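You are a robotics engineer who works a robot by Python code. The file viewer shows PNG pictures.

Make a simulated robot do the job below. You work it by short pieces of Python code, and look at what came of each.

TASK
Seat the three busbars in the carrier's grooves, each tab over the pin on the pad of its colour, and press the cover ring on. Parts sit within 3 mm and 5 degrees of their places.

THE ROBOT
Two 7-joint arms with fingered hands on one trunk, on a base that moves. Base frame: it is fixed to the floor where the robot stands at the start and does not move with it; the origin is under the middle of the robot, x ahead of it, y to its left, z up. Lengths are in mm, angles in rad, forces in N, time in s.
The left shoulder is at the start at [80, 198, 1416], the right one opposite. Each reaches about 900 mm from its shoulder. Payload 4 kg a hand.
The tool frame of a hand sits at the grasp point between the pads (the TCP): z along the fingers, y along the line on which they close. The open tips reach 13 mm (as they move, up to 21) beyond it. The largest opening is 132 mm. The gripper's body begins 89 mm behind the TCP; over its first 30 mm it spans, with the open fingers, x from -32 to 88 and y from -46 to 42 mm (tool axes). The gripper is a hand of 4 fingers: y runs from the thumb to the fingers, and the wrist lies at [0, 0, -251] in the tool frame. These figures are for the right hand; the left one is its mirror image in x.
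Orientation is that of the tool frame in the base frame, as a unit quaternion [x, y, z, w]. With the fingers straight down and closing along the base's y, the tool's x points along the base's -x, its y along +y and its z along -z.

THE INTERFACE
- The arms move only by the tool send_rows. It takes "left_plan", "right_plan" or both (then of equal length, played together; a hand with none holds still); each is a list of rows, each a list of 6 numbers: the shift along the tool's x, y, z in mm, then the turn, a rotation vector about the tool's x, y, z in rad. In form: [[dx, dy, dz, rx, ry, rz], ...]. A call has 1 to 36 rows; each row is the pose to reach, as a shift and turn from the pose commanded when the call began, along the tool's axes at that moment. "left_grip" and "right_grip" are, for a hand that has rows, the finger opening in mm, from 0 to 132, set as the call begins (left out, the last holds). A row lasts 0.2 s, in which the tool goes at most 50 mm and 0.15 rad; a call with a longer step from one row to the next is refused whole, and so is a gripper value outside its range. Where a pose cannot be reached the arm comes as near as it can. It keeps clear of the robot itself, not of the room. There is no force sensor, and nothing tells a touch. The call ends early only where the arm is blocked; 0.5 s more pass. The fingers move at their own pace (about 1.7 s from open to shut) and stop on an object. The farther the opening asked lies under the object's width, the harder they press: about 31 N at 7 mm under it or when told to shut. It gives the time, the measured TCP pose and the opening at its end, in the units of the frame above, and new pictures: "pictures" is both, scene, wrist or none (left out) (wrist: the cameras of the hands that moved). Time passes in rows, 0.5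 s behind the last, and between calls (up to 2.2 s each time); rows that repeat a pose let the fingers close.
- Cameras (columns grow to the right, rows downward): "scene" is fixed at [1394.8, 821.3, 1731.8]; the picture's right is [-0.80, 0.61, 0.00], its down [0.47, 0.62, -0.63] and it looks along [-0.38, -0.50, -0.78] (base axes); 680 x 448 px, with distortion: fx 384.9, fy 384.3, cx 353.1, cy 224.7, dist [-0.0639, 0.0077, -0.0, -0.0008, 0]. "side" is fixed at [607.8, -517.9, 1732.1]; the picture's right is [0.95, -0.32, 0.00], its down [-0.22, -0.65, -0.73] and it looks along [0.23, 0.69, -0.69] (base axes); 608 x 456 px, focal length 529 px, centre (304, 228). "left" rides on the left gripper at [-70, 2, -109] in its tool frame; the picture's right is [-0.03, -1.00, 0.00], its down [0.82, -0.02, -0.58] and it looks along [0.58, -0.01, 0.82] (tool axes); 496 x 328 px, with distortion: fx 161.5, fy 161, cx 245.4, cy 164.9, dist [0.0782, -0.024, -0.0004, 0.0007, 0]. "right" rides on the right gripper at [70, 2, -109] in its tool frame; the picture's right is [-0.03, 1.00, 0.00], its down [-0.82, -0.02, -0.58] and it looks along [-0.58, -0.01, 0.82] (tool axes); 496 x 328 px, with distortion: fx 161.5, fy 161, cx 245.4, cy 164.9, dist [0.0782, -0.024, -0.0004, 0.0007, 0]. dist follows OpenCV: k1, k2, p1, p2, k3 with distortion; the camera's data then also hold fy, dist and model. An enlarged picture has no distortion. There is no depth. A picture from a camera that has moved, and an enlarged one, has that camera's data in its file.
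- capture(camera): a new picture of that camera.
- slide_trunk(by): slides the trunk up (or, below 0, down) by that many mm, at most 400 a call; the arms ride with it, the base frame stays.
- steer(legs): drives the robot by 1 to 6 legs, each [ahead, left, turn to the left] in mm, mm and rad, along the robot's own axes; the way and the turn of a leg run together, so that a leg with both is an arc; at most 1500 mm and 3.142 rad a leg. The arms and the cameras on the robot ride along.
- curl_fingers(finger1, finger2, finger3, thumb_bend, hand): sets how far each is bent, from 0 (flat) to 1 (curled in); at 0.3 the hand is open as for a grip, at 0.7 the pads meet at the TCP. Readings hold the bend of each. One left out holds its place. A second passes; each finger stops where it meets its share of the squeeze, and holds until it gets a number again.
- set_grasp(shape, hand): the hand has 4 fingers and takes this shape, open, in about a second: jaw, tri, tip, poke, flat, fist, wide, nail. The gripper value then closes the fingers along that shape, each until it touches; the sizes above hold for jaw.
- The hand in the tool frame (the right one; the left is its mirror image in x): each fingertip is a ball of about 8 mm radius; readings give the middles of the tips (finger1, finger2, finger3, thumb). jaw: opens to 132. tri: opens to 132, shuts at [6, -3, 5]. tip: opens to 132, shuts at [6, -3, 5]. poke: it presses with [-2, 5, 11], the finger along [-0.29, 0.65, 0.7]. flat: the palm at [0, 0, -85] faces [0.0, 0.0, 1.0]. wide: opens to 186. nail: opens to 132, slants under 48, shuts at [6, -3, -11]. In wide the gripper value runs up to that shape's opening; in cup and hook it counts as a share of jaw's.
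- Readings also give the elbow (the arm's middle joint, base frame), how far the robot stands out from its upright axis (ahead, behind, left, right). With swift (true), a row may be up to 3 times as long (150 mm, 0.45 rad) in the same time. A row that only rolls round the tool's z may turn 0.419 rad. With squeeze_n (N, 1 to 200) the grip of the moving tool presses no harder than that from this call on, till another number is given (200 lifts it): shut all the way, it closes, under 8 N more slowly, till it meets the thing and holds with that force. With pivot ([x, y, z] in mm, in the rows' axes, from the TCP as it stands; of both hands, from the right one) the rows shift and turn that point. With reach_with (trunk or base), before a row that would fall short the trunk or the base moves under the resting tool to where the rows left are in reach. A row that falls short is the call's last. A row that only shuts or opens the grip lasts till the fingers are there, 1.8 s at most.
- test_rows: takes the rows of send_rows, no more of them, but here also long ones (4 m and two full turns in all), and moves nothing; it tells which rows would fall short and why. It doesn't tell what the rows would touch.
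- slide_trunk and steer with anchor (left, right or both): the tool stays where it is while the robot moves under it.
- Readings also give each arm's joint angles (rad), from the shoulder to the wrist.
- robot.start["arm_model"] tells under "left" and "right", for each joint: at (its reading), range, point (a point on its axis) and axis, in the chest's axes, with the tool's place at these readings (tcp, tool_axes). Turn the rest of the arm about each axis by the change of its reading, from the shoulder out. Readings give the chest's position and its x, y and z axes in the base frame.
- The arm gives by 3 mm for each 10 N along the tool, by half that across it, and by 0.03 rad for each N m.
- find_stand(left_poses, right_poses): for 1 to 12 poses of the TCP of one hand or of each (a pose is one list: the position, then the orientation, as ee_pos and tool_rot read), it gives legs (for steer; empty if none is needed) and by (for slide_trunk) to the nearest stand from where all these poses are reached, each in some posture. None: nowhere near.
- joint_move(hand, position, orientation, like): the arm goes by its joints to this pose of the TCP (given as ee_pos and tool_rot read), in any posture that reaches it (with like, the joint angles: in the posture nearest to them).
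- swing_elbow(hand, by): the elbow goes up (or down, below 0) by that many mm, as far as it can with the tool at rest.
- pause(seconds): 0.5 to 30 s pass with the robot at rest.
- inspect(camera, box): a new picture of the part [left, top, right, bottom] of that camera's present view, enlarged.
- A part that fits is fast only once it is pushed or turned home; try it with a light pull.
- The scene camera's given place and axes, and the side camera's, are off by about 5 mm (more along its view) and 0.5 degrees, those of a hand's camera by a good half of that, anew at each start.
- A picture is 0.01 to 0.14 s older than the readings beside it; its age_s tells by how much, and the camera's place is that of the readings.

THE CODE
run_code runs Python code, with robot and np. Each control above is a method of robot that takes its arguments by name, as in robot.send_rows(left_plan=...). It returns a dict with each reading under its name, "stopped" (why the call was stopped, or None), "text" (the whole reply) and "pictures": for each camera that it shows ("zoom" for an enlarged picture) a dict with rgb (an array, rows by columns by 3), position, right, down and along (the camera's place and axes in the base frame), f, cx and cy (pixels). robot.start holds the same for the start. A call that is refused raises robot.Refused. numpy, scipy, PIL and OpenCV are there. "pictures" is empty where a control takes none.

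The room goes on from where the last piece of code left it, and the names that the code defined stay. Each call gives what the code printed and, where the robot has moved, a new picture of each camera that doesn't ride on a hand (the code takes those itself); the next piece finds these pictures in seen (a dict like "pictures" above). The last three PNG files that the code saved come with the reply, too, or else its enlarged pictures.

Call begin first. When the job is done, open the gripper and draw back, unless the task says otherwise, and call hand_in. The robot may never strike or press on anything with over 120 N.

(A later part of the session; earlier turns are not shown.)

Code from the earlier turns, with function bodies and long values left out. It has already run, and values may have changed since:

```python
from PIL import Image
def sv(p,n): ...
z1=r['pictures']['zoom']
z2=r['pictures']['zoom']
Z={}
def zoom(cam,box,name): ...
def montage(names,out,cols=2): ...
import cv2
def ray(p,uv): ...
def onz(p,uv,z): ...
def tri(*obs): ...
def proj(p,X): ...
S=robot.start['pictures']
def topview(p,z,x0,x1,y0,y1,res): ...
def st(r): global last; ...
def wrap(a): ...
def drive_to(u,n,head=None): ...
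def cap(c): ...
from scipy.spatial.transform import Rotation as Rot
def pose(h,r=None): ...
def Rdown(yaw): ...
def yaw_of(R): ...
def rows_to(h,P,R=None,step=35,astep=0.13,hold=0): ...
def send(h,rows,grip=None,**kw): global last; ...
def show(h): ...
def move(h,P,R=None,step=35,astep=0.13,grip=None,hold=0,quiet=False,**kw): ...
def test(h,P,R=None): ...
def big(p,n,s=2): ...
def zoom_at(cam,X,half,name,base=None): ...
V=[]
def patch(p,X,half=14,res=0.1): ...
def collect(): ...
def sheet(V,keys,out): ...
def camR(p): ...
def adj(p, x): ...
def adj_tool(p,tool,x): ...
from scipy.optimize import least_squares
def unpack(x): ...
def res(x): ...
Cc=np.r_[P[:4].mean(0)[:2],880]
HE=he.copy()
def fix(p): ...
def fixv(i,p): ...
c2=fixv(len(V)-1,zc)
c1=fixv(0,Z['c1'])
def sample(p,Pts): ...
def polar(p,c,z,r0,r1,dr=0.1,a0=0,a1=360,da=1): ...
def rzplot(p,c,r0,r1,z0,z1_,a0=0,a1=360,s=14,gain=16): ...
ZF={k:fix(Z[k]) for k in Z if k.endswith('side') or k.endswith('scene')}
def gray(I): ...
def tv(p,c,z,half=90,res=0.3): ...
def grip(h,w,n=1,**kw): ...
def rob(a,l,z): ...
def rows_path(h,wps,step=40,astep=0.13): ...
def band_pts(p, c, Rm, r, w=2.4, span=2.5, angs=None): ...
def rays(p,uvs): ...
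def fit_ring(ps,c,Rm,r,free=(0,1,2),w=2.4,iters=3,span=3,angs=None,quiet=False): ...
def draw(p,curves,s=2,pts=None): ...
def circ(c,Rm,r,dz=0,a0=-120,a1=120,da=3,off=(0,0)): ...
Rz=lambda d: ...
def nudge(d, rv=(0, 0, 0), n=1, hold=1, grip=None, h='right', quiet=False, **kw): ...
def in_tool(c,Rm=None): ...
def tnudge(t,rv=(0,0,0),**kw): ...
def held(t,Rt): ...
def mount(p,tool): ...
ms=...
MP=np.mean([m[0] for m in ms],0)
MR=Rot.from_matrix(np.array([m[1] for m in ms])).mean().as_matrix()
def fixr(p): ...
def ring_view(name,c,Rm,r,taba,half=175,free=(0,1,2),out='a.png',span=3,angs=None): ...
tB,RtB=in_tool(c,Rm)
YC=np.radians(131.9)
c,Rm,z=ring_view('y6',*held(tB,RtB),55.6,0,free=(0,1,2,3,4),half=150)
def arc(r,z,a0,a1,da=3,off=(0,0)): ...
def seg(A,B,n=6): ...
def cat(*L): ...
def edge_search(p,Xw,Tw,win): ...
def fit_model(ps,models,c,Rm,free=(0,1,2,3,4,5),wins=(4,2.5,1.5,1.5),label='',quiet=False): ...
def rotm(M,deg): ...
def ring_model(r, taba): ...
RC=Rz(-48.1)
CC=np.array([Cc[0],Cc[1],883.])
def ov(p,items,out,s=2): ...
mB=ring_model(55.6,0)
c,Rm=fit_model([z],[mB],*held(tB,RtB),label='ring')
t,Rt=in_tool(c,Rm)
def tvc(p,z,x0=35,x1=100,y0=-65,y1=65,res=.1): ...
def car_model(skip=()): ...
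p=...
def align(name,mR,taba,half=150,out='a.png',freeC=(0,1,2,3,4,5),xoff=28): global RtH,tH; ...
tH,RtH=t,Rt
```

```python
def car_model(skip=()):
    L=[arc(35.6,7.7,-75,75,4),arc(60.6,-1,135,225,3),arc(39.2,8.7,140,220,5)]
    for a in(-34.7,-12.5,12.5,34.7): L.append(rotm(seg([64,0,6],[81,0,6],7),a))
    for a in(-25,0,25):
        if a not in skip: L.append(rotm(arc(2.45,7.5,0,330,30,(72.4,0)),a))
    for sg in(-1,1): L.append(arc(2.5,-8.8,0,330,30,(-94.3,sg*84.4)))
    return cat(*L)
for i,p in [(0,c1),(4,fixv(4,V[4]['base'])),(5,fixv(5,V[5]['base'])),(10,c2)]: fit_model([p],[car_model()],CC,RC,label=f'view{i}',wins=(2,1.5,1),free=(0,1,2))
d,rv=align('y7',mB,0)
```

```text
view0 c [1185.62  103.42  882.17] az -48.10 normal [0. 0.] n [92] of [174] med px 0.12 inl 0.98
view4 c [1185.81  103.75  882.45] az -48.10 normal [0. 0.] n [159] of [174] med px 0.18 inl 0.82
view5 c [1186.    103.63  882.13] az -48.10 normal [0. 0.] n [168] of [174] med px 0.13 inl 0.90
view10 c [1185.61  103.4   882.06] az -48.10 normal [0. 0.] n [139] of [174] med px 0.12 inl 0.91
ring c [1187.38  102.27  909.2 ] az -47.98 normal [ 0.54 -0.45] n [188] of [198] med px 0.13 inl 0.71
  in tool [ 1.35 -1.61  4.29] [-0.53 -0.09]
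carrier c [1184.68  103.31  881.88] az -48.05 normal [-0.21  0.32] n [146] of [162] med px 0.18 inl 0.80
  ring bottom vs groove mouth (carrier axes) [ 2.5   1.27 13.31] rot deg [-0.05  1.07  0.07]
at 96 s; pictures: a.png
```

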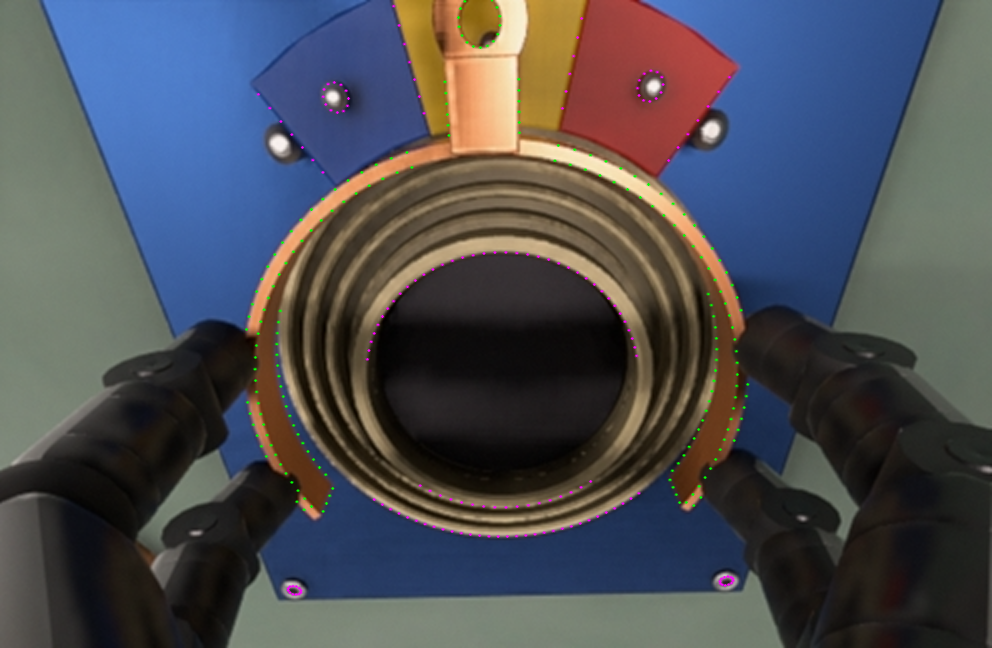

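```python
def correct(d,rv,ztarget,k=1.0,krot=(0,0,1),n=2):
    dd=RC.apply([-d[0]*k,-d[1]*k,ztarget-d[2]]); nudge(dd,RC.apply(-rv*np.array(krot)),n=n,hold=2)
correct(d,rv,3.5,krot=(0,.5,1))
d,rv=align('y8',mB,0,half=160,freeC=(0,1,2,5))
```

```text
t=96.7 right p=[1183.9  103.3  903.9] u,n=958.8,702.1 yaw=131.84 tilt=0.21,-0.09 w=104.6 stopped=None
ring c [1186.06  103.34  899.64] az -48.03 normal [-0.03 -0.2 ] n [192] of [198] med px 0.14 inl 0.87
  in tool [ 1.39 -1.63  4.27] [-0.34 -0.07]
carrier c [1185.12  104.04  881.78] az -48.08 normal [0. 0.] n [147] of [162] med px 0.17 inl 0.78
  ring bottom vs groove mouth (carrier axes) [1.11 0.27 3.86] rot deg [0.16 0.13 0.05]
at 97 s; pictures: scene, side, a.png
```

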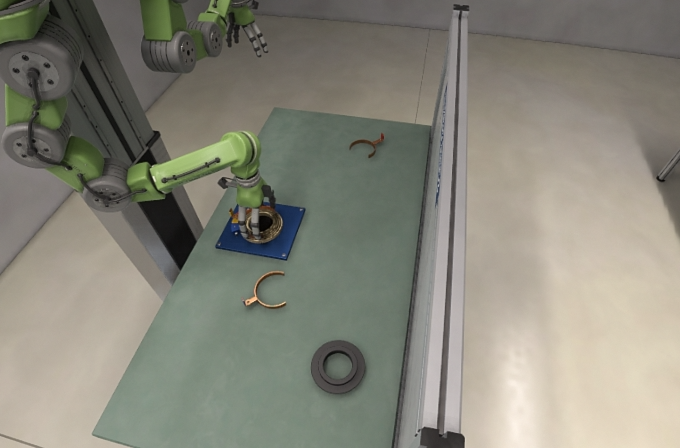

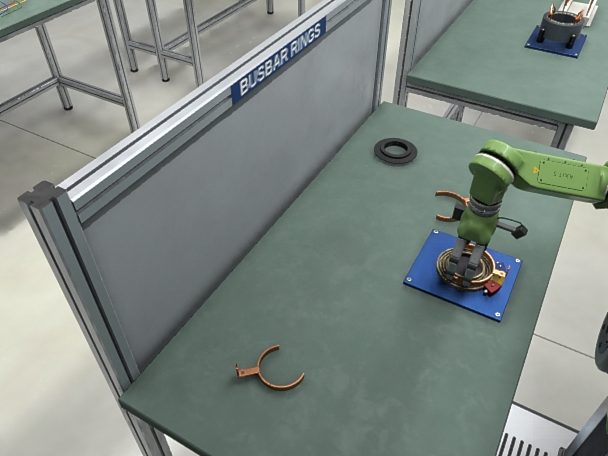

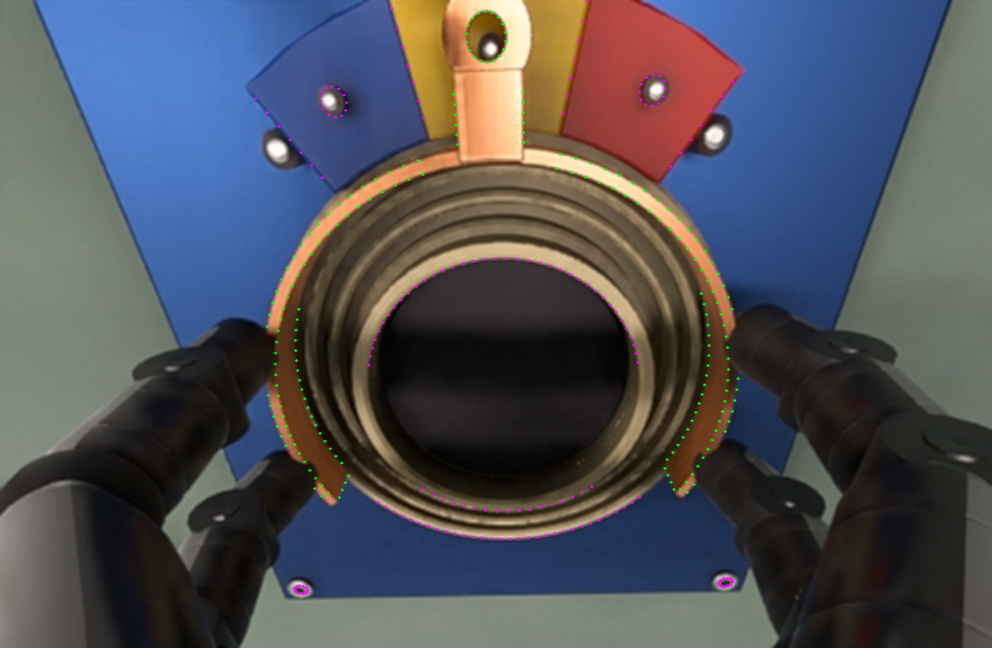

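```python
correct(d,rv,2.2,krot=(0,0,0),n=1)
d,rv=align('y9',mB,0,half=160,freeC=(0,1,2,5))
def fixed_views(X=None,out='b.png',hs=51,hc=57):
    X=CC+RC.apply([10,0,5]) if X is None else X
    a=zoom_at('side',X,hs,'fs',S['side']); b=zoom_at('scene',X,hc,'fc',S['scene']); montage(['fs','fc'],out); return fix(a),fix(b)
fs,fc=fixed_views()
```

```text
t=97.4 right p=[1182.3  103.8  902.2] u,n=958.0,700.7 yaw=131.84 tilt=0.21,-0.09 w=104.6 stopped=None
ring c [1184.46  103.84  897.89] az -47.97 normal [ 0.14 -0.58] n [193] of [198] med px 0.13 inl 0.90
  in tool [ 1.39 -1.63  4.31] [-0.73 -0.19]
carrier c [1184.91  103.33  881.55] az -48.08 normal [0. 0.] n [145] of [162] med px 0.17 inl 0.76
  ring bottom vs groove mouth (carrier axes) [-0.81  0.07  2.34] rot deg [0.28 0.52 0.11]
at 97 s; pictures: scene, side, a.png, b.png
```

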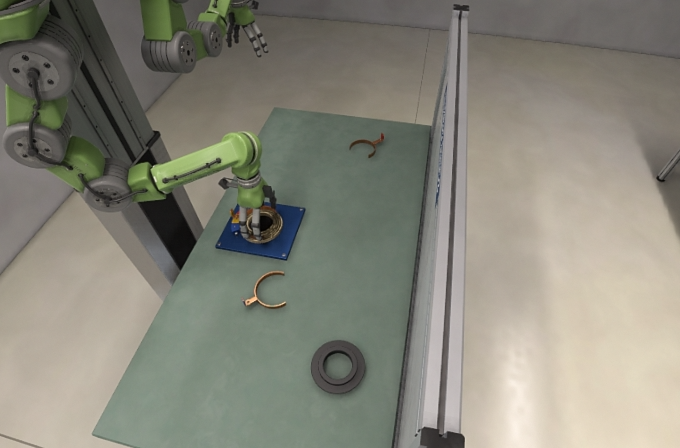

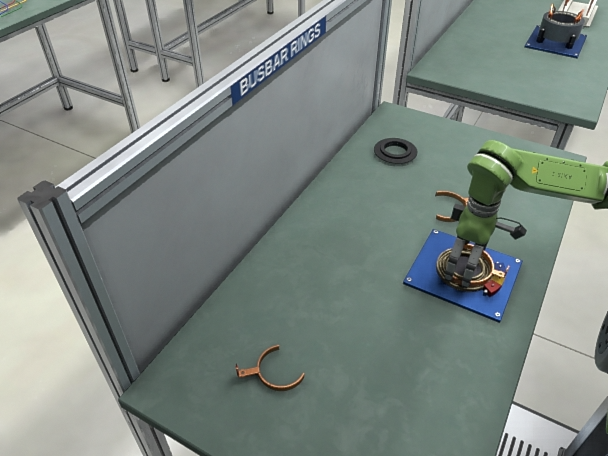

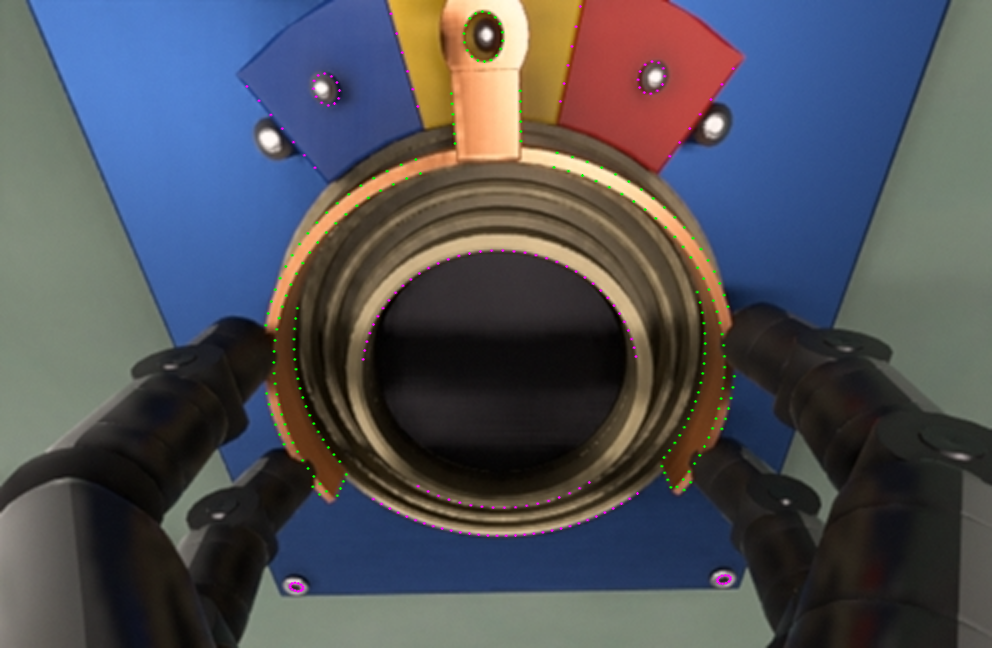

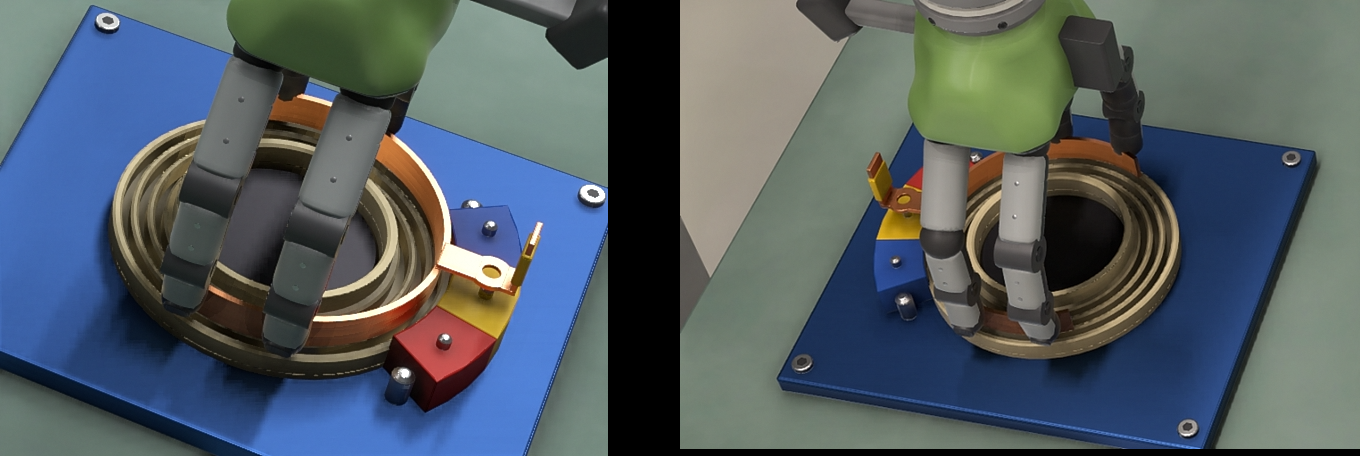

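```python
nudge(RC.apply([0.5,0,-2.0]),n=1,hold=2)
d,rv=align('y10',mB,0,half=160,freeC=(0,1,2,5))
if abs(d[0])<0.9 and abs(d[1])<0.9:
    nudge(RC.apply([-d[0]*.5,-d[1]*.5,-2.5]),n=2,hold=2)
    d,rv=align('y11',mB,0,half=160,freeC=(0,1,2,5))
fs,fc=fixed_views()
```

```text
t=98.1 right p=[1182.9  102.8  900.4] u,n=957.7,701.8 yaw=131.84 tilt=0.21,-0.09 w=104.6 stopped=None
ring c [1185.04  102.84  896.13] az -47.95 normal [ 0.21 -0.73] n [194] of [198] med px 0.22 inl 0.88
  in tool [ 1.38 -1.61  4.28] [-0.89 -0.23]
carrier c [1185.23  103.36  881.71] az -48.13 normal [0. 0.] n [151] of [162] med px 0.16 inl 0.77
  ring bottom vs groove mouth (carrier axes) [ 0.09 -0.42  0.42] rot deg [0.33 0.68 0.18]
t=99.0 right p=[1183.3  104.   899. ] u,n=958.8,701.2 yaw=131.84 tilt=0.31,-0.14 w=104.6 stopped=None
ring c [1185.46  104.03  894.48] az -47.95 normal [ 0.07 -0.6 ] n [192] of [198] med px 0.24 inl 0.77
  in tool [ 1.39 -1.62  4.53] [-0.8  -0.21]
carrier c [1185.7   104.25  882.69] az -48.09 normal [0. 0.] n [145] of [162] med px 0.15 inl 0.77
  ring bottom vs groove mouth (carrier axes) [-0.12 -0.25 -2.21] rot deg [0.35 0.49 0.14]
at 99 s; pictures: scene, side, a.png, b.png
```

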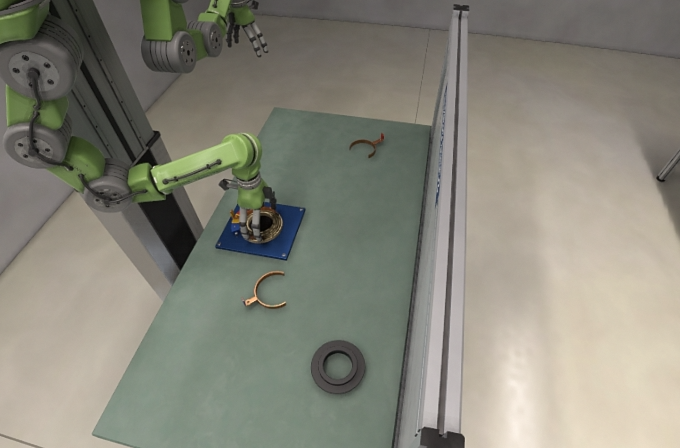

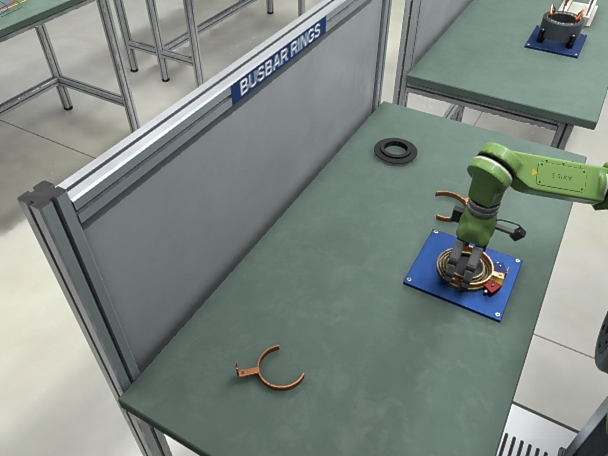

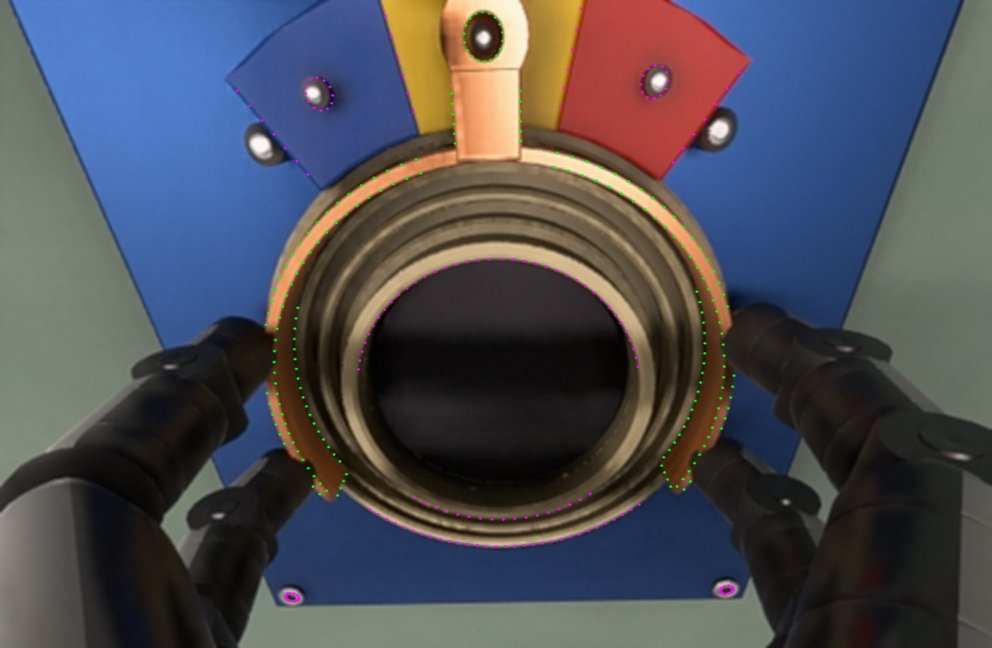

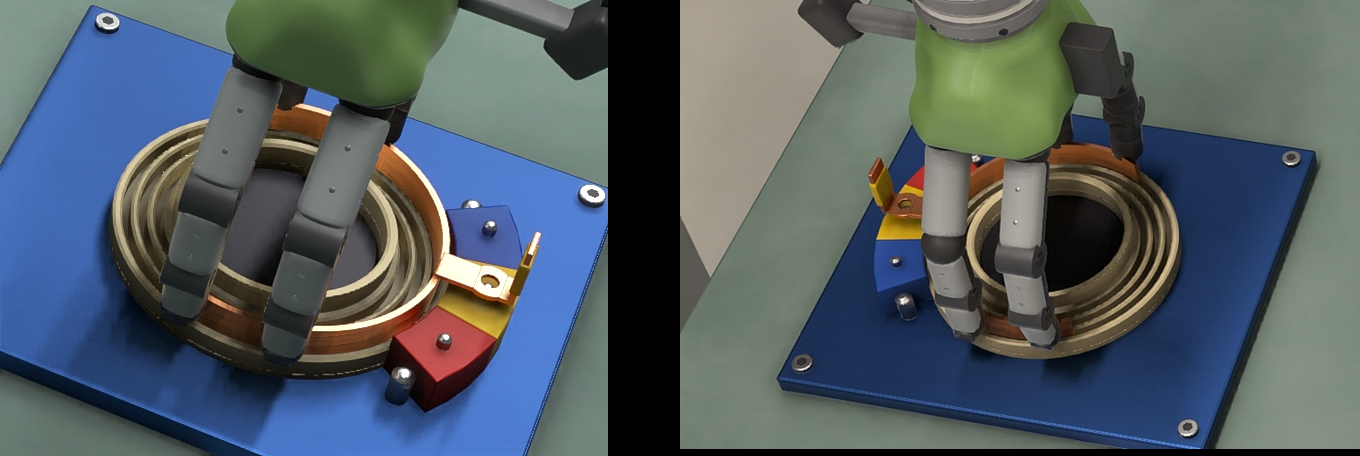

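```python
nudge([0,0,-2.8],n=2,hold=2)
d,rv=align('y12',mB,0,half=160,freeC=(0,1,2,5))
if d[2]<-4 and np.abs(rv).max()<1.5:
    grip('right',124,2)
    nudge([0,0,25],n=2,hold=1)
    z=fixr(zoom_at('right',CC+RC.apply([20,0,0]),130,'y13')); big(z,'a.png')
    fs,fc=fixed_views()
```

```text
t=99.9 right p=[1184.1  102.6  895.4] u,n=958.5,702.8 yaw=131.84 tilt=0.21,-0.09 w=104.6 stopped=None
ring c [1186.24  102.66  891.08] az -47.98 normal [ 0.32 -0.79] n [176] of [198] med px 0.15 inl 0.82
  in tool [ 1.36 -1.63  4.32] [-1.01 -0.2 ]
carrier c [1185.75  103.04  881.82] az -48.16 normal [0. 0.] n [150] of [162] med px 0.15 inl 0.80
  ring bottom vs groove mouth (carrier axes) [ 0.41  0.18 -4.73] rot deg [0.29 0.8  0.18]
right w 122.9 bend [0.33, 0.33, 0.32, 0.33] tips [[18.0, 69.4, 5.6], [-18.1, 69.3, 5.2], [-17.8, -70.3, 5.8], [19.4, -70.2, 5.3]]
t=102.3 right p=[1182.4  102.3  921.1] u,n=957.0,701.9 yaw=131.84 tilt=0.31,-0.14 w=122.8 stopped=None
at 102 s; pictures: scene, side, a.png, b.png
```

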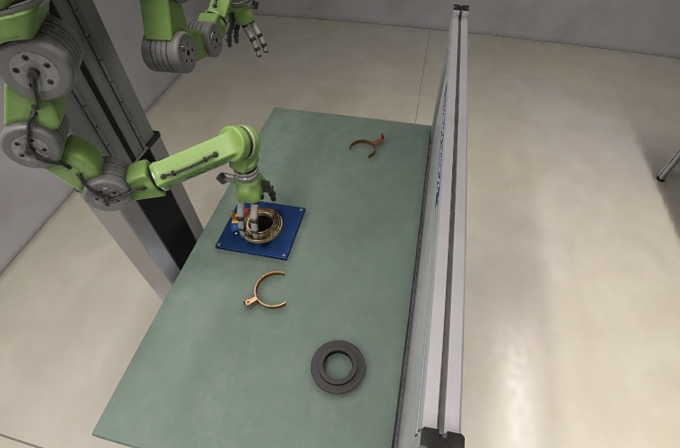

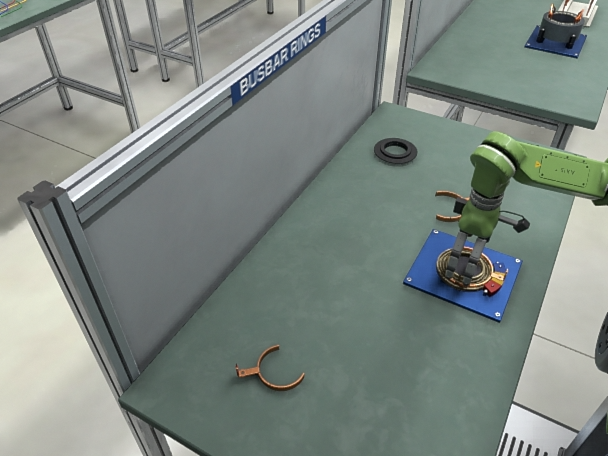

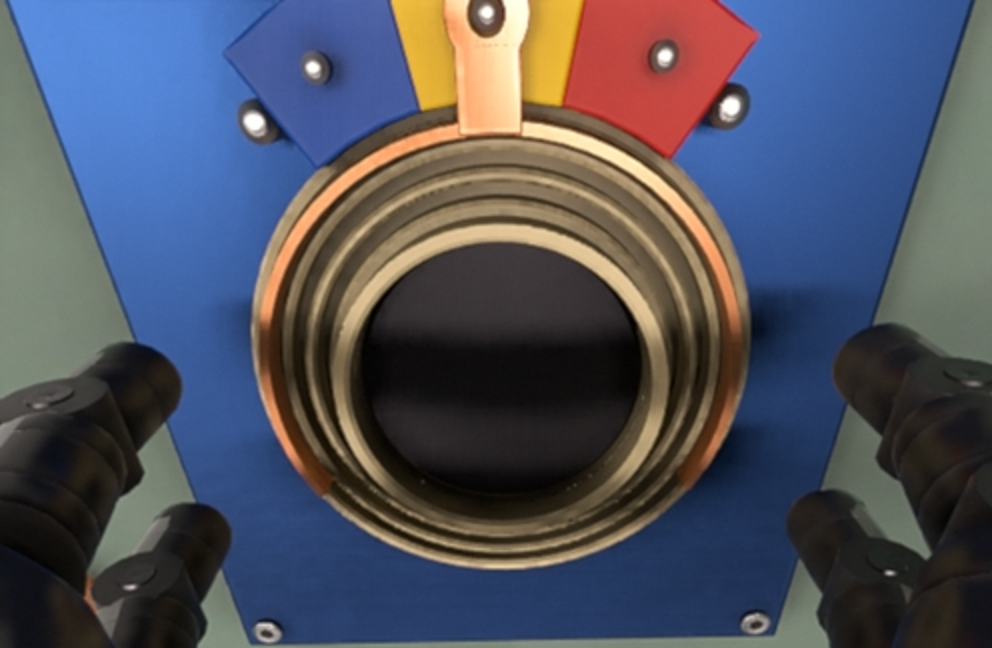

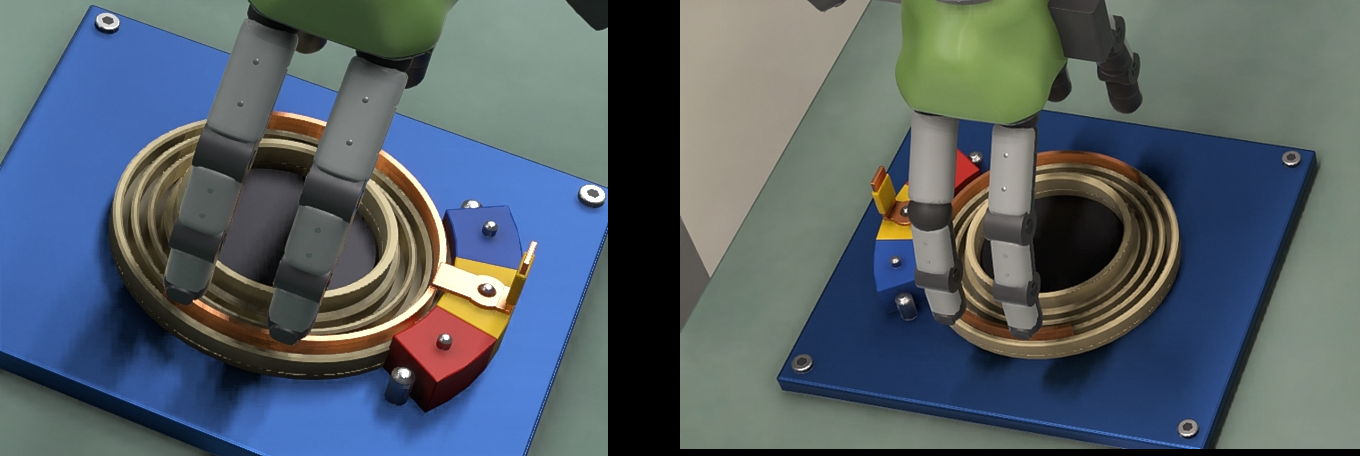

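```python
cC,RCb,_,_=fit_ring([ZF['C_scene'],ZF['C_side']],[1257.8,303.9,875],Rz(331.8),49.6,free=(0,1,2,5))
p,R=pose('right'); move('right',[p[0],p[1],950],Rdown(YC))
move('right',[cC[0],cC[1],950],Rdown(np.radians(151.8)),hold=1)
fs,fc=fixed_views()
def top_model(r,taba):
    a=np.arange(-118,119,3.); k=np.abs(a-taba)>11; L=[]
    for rr in(r-1.2,r+1.2): X,T=arc(rr,0,-118,118); L.append((X[k],T[k]))
    for sg in(-1,1): L.append(rotm(seg([r+2,sg*5.95,2.4],[65,sg*5.95,2.4],6),taba))
    L.append(rotm(arc(3.2,2.4,0,340,20,(72.4,0)),taba))
    return cat(*L)
m=top_model(55.6,0); c,Rm=fit_model([fs,fc],[m,m],CC+[0,0,6],RC,wins=(2.5,2,1.5),label='yellow')
Image.fromarray(np.hstack([draw(fs,[(c+Rm.apply(m[0]),(0,255,0))])[100:850,150:1150],draw(fc,[(c+Rm.apply(m[0]),(0,255,0))])[100:850,250:1150]])).save('a.png')
```

```text
ring c [1257.66  305.84  875.78] r 49.43 normal(deg) [0. 0.] n [49, 75] med res 0.192
t=103.1 right p=[1184.1  101.9  949.7] u,n=958.1,703.3 yaw=131.84 tilt=0.06,-0.15 w=122.8 stopped=None
t=105.1 right p=[1256.1  309.5  949.4] u,n=1149.0,594.5 yaw=151.76 tilt=-0.17,-0.19 w=122.8 stopped=None
yellow c [1185.66  103.33  888.86] az -48.15 normal [-0.04  0.22] n [172, 55] of [172, 172] med px 0.13 inl 0.88
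at 105 s; pictures: scene, side, b.png, a.png
```

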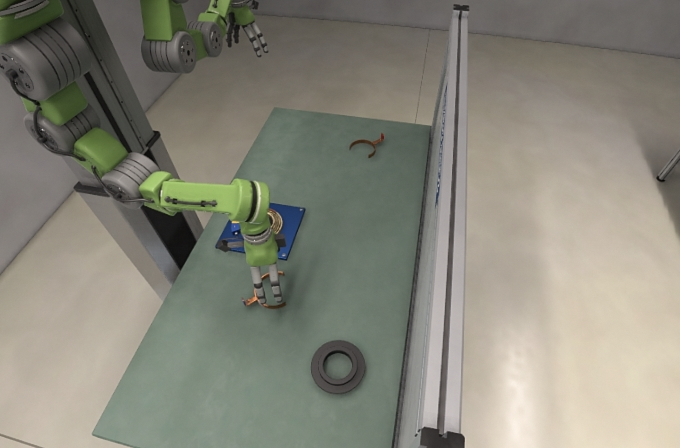

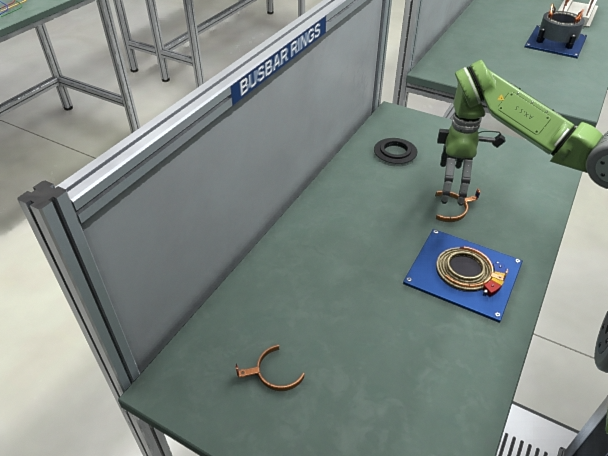

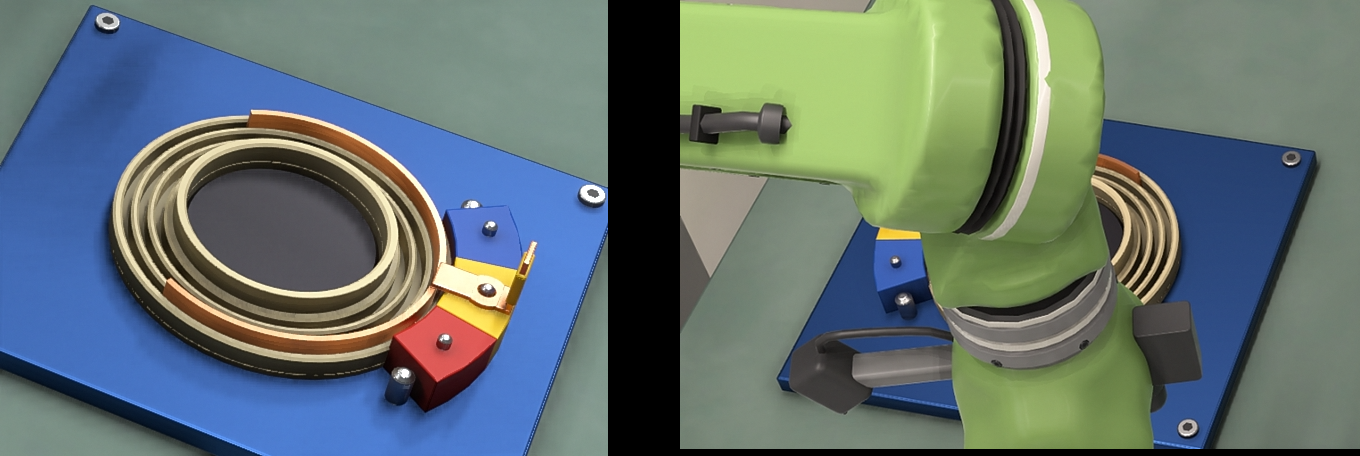

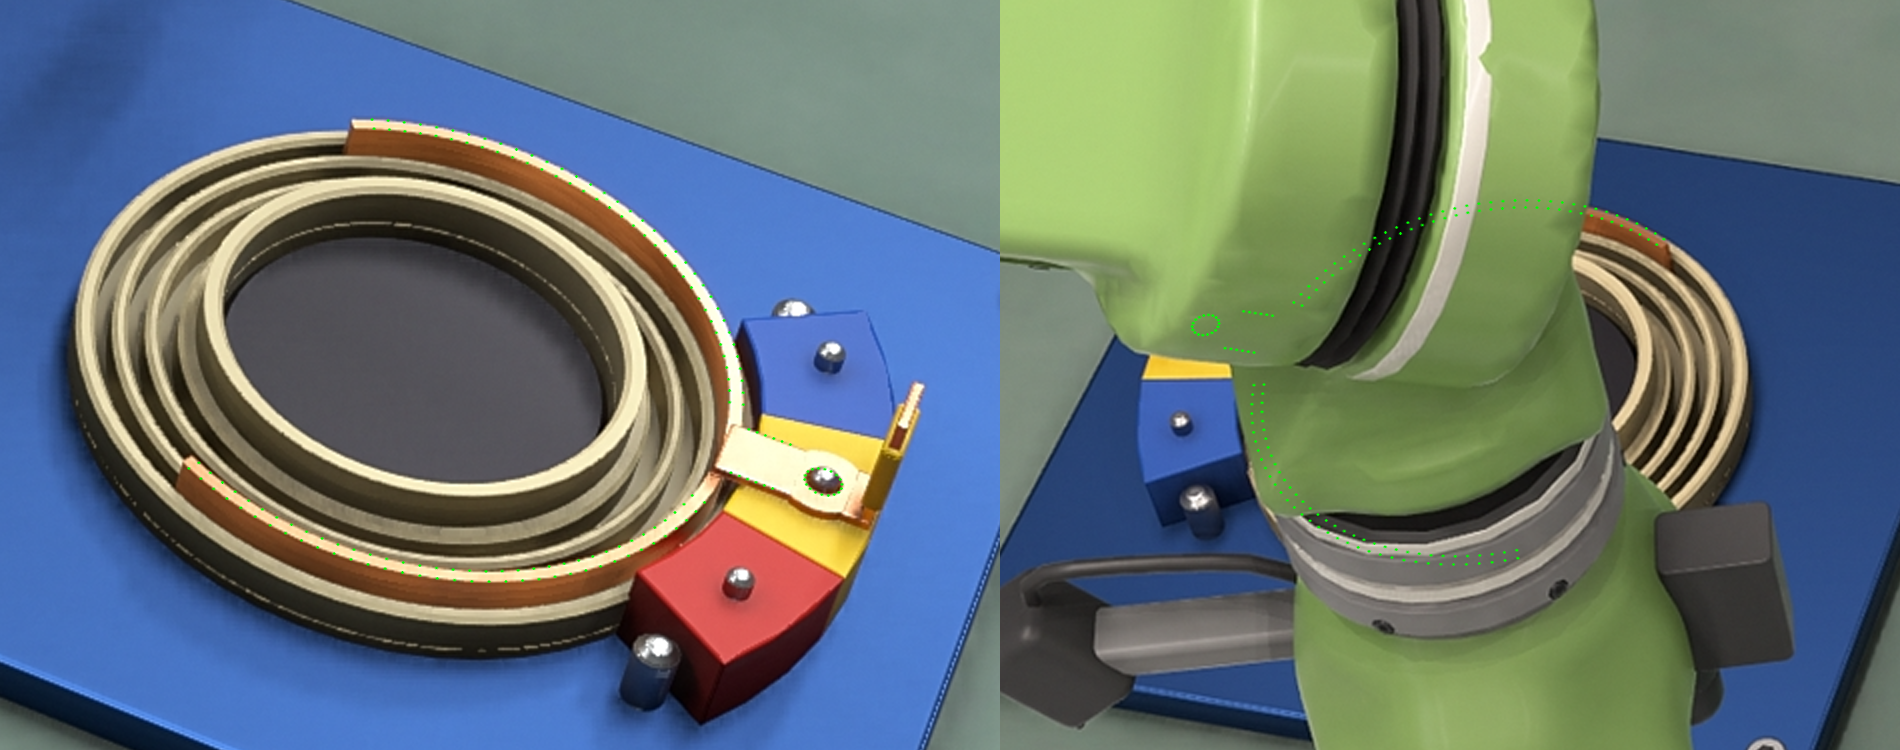

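```python
mC=ring_model(49.6,25)
def look(name,m,c,Rm,half=150,free=(0,1,2,5),wins=(8,6,4,2.5,1.5,1.5),out='a.png',xoff=28):
    z=fixr(zoom_at('right',c+Rm.apply([xoff,0,0]),half,name))
    c,Rm=fit_model([z],[m],c,Rm,free=free,wins=wins,label=name); t,Rt=in_tool(c,Rm)
    v=Rt.apply([1,0,0]); print('  in tool',t,'tilt',np.degrees(Rt.apply([0,0,-1])[:2]),'yaw %.2f'%np.degrees(np.arctan2(v[1],v[0])))
    if out: ov(z,[(c,Rm,m,(0,255,0))],out)
    return c,Rm,t,Rt
move('right',[cC[0],cC[1],905],Rdown(np.radians(151.8)),step=15,hold=2,grip=114)
c,Rm,t,Rt=look('b1',mC,np.array([1257.7,305.8,875]),Rz(331.8))
```

```text
t=106.4 right p=[1257.4  304.   906. ] u,n=1146.3,599.5 yaw=151.76 tilt=-0.25,-0.06 w=112.0 stopped=None
b1 c [1256.99  308.62  875.86] az -31.26 normal [0. 0.] n [158] of [198] med px 0.13 inl 0.91
  in tool [-2.44 -3.97 30.13] tilt [ 0.19 -0.17] yaw 3.02
at 106 s; pictures: scene, side, a.png
```

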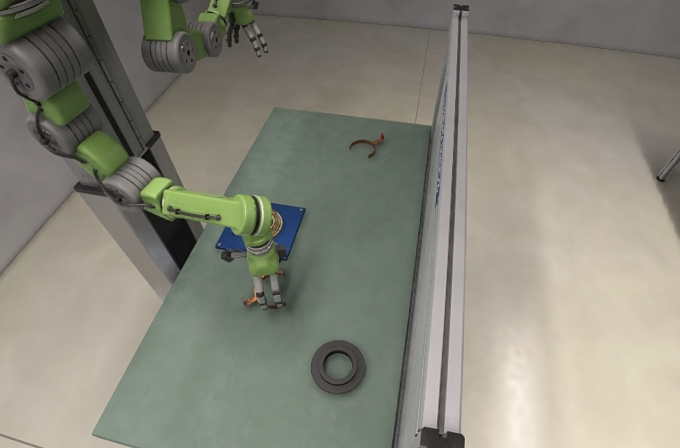

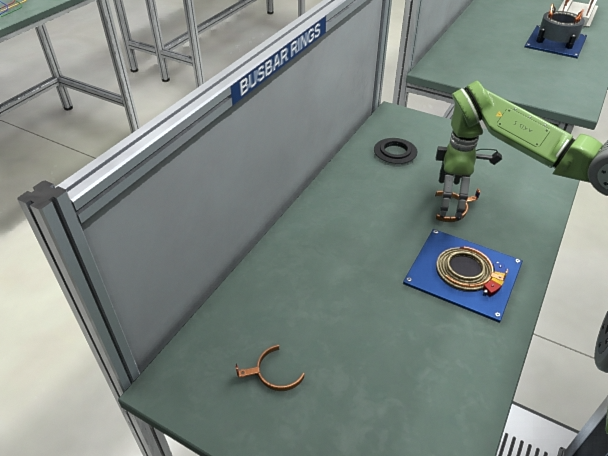

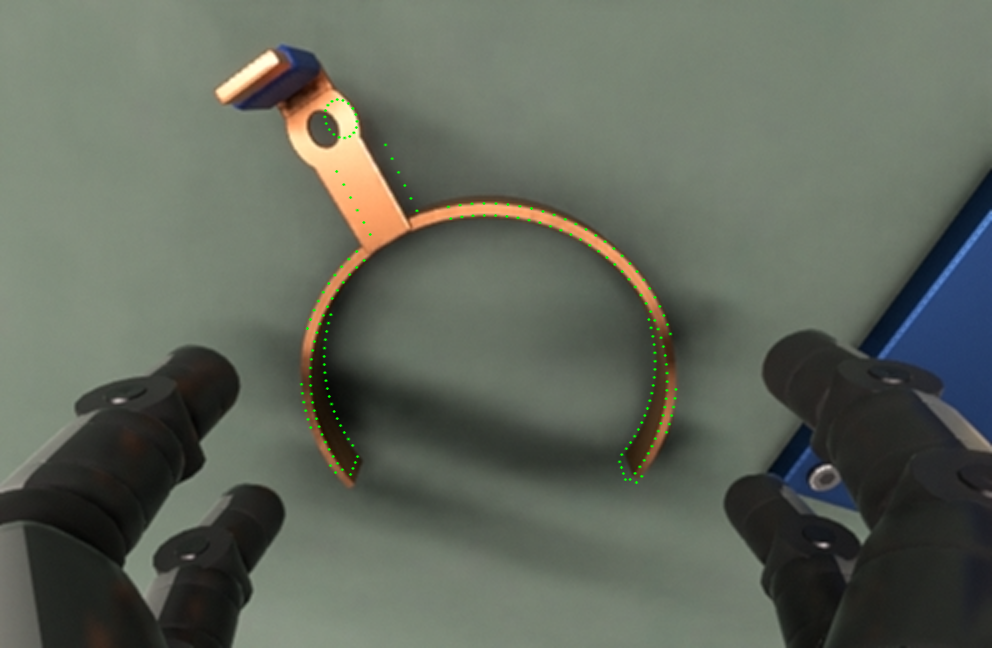

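```python
c,Rm,t,Rt=look('b1',mC,c,Rz(-27.6),wins=(3,2.5,1.5,1.5))
```

```text
b1 c [1257.05  308.66  875.86] az -27.91 normal [0. 0.] n [188] of [198] med px 0.13 inl 0.95
  in tool [-2.41 -4.02 30.14] tilt [ 0.19 -0.17] yaw -0.33
at 106 s; pictures: a.png
```

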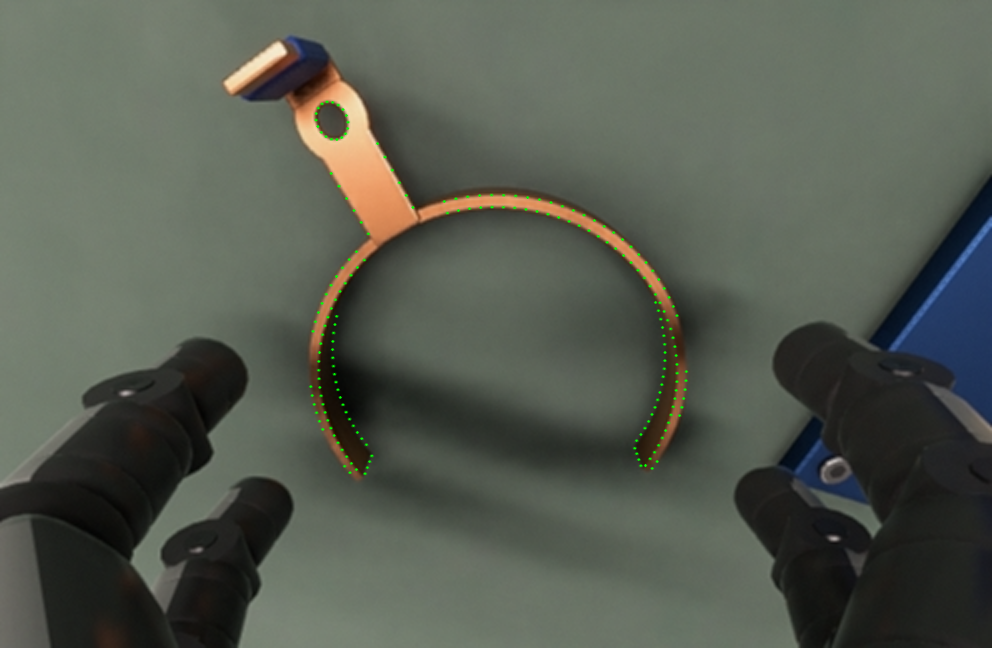

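```python
def go_to_grasp(name,m,c,Rm,t,goal=np.array([1.0,-1.0,4.8]),tol=0.45):
    tnudge(t-goal-[0,0,2.5],n=3,hold=2)
    for i in range(4):
        c,Rm,t,Rt=look(name,m,c,Rm,wins=(4,3,2,1.5),half=165)
        if abs(t[2]-goal[2])<tol and np.abs(t-goal)[:2].max()<1.3: break
        tnudge((t-goal)*[.7,.7,.9],n=1,hold=2)
    return c,Rm,t,Rt
c,Rm,t,Rt=go_to_grasp('b2',mC,c,Rm,t)
```

```text
t=107.5 right p=[1255.6  308.6  881.9] u,n=1148.0,594.9 yaw=151.76 tilt=-0.17,-0.19 w=112.8 stopped=None
b2 c [1256.61  308.39  875.44] az -27.86 normal [0. 0.] n [188] of [198] med px 0.13 inl 0.94
  in tool [ 1.   -0.32  6.45] tilt [ 0.06 -0.25] yaw -0.38
t=108.2 right p=[1257.2  308.7  880.2] u,n=1149.3,595.8 yaw=151.87 tilt=0.31,0.28 w=112.8 stopped=None
b2 c [1258.35  308.95  874.83] az -27.78 normal [0. 0.] n [194] of [198] med px 0.14 inl 0.91
  in tool [ 0.89 -0.73  5.38] tilt [-0.14  0.39] yaw -0.35
t=108.9 right p=[1257.3  308.7  880.2] u,n=1149.3,595.9 yaw=151.87 tilt=0.31,0.28 w=112.8 stopped=None
b2 c [1258.39  308.9   874.84] az -27.75 normal [0. 0.] n [190] of [198] med px 0.14 inl 0.95
  in tool [ 0.85 -0.65  5.36] tilt [-0.14  0.39] yaw -0.38
t=109.6 right p=[1257.1  308.2  879.9] u,n=1148.9,596.1 yaw=151.87 tilt=0.31,0.28 w=112.8 stopped=None
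b2 c [1258.42  309.    874.84] az -27.76 normal [0. 0.] n [193] of [198] med px 0.14 inl 0.92
  in tool [ 0.77 -1.29  5.07] tilt [-0.14  0.39] yaw -0.36
at 110 s; pictures: scene, side, a.png
```

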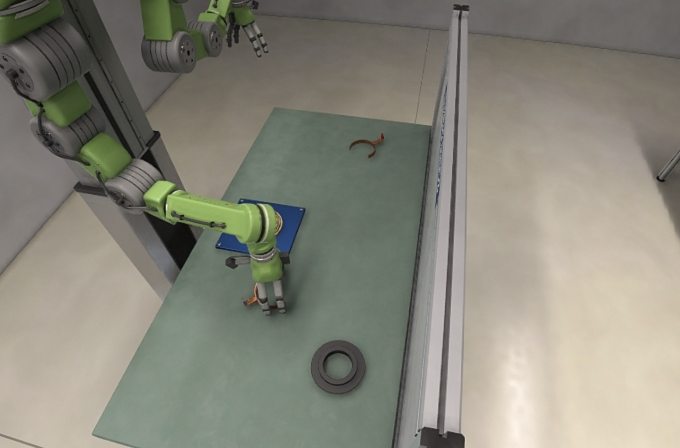

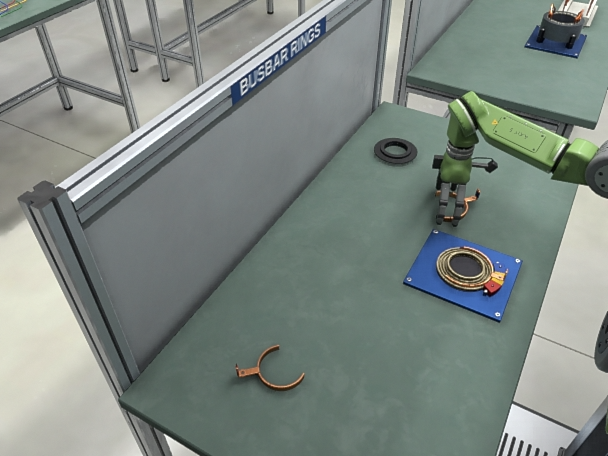

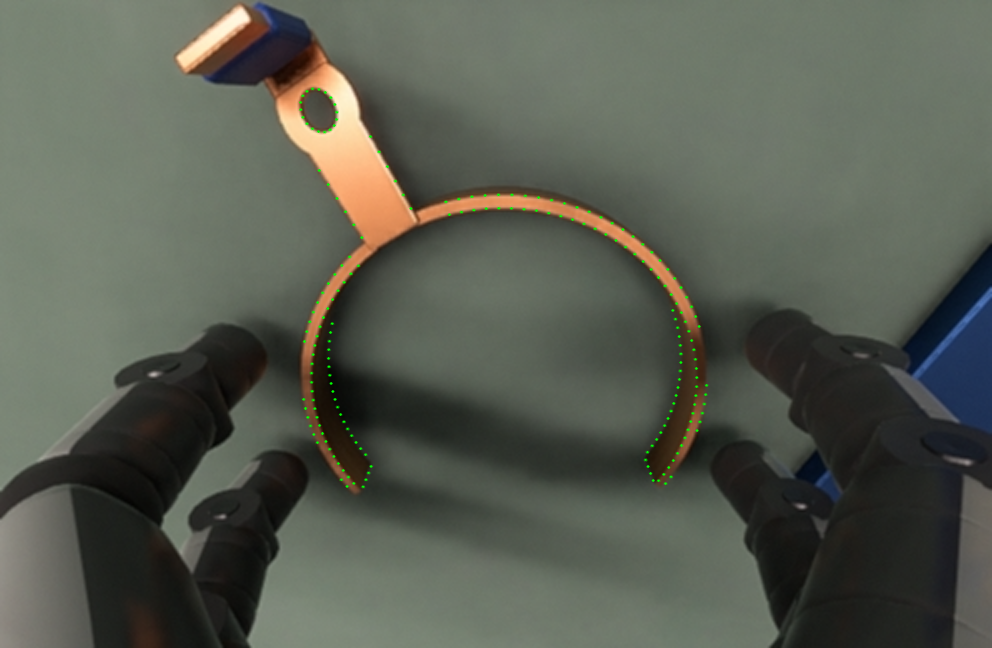

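```python
if abs(t[2]-4.8)<0.7 and np.abs(t[:2]-[1,-1]).max()<2:
    grip('right',83,squeeze_n=12); grip('right',None,2)
    c,Rm,t,Rt=look('b3',mC,c,Rm,wins=(4,3,2,1.5),half=165,free=range(6))
    nudge([0,0,6],n=2,hold=2)
    c,Rm,tH,RtH=look('b4',mC,*held(t,Rt),wins=(3,2,1.5),half=165,free=range(6),out='b.png')
```

```text
right w 90.6 bend [0.44, 0.44, 0.42, 0.43] tips [[19.0, 51.2, 4.5], [-17.5, 50.8, 6.0], [-18.3, -54.8, 5.2], [19.8, -54.8, 6.4]]
right w 90.5 bend [0.44, 0.44, 0.42, 0.44] tips [[19.0, 51.2, 4.5], [-17.5, 50.8, 6.0], [-18.3, -54.8, 5.2], [19.1, -55.8, 5.7]]
b3 c [1259.13  309.98  874.81] az -27.52 normal [-0.43  0.33] n [188] of [198] med px 0.14 inl 0.88
  in tool [ 1.01 -2.54  5.32] tilt [0.29 0.51] yaw -0.72
t=112.8 right p=[1256.4  308.4  885.3] u,n=1148.5,595.5 yaw=151.76 tilt=0.17,0.19 w=90.9 stopped=None
b4 c [1258.58  310.27  879.91] az -27.57 normal [0.13 0.5 ] n [190] of [198] med px 0.13 inl 0.85
  in tool [ 1.03 -2.65  5.4 ] tilt [0.06 0.75] yaw -0.67
at 113 s; pictures: scene, side, a.png, b.png
```

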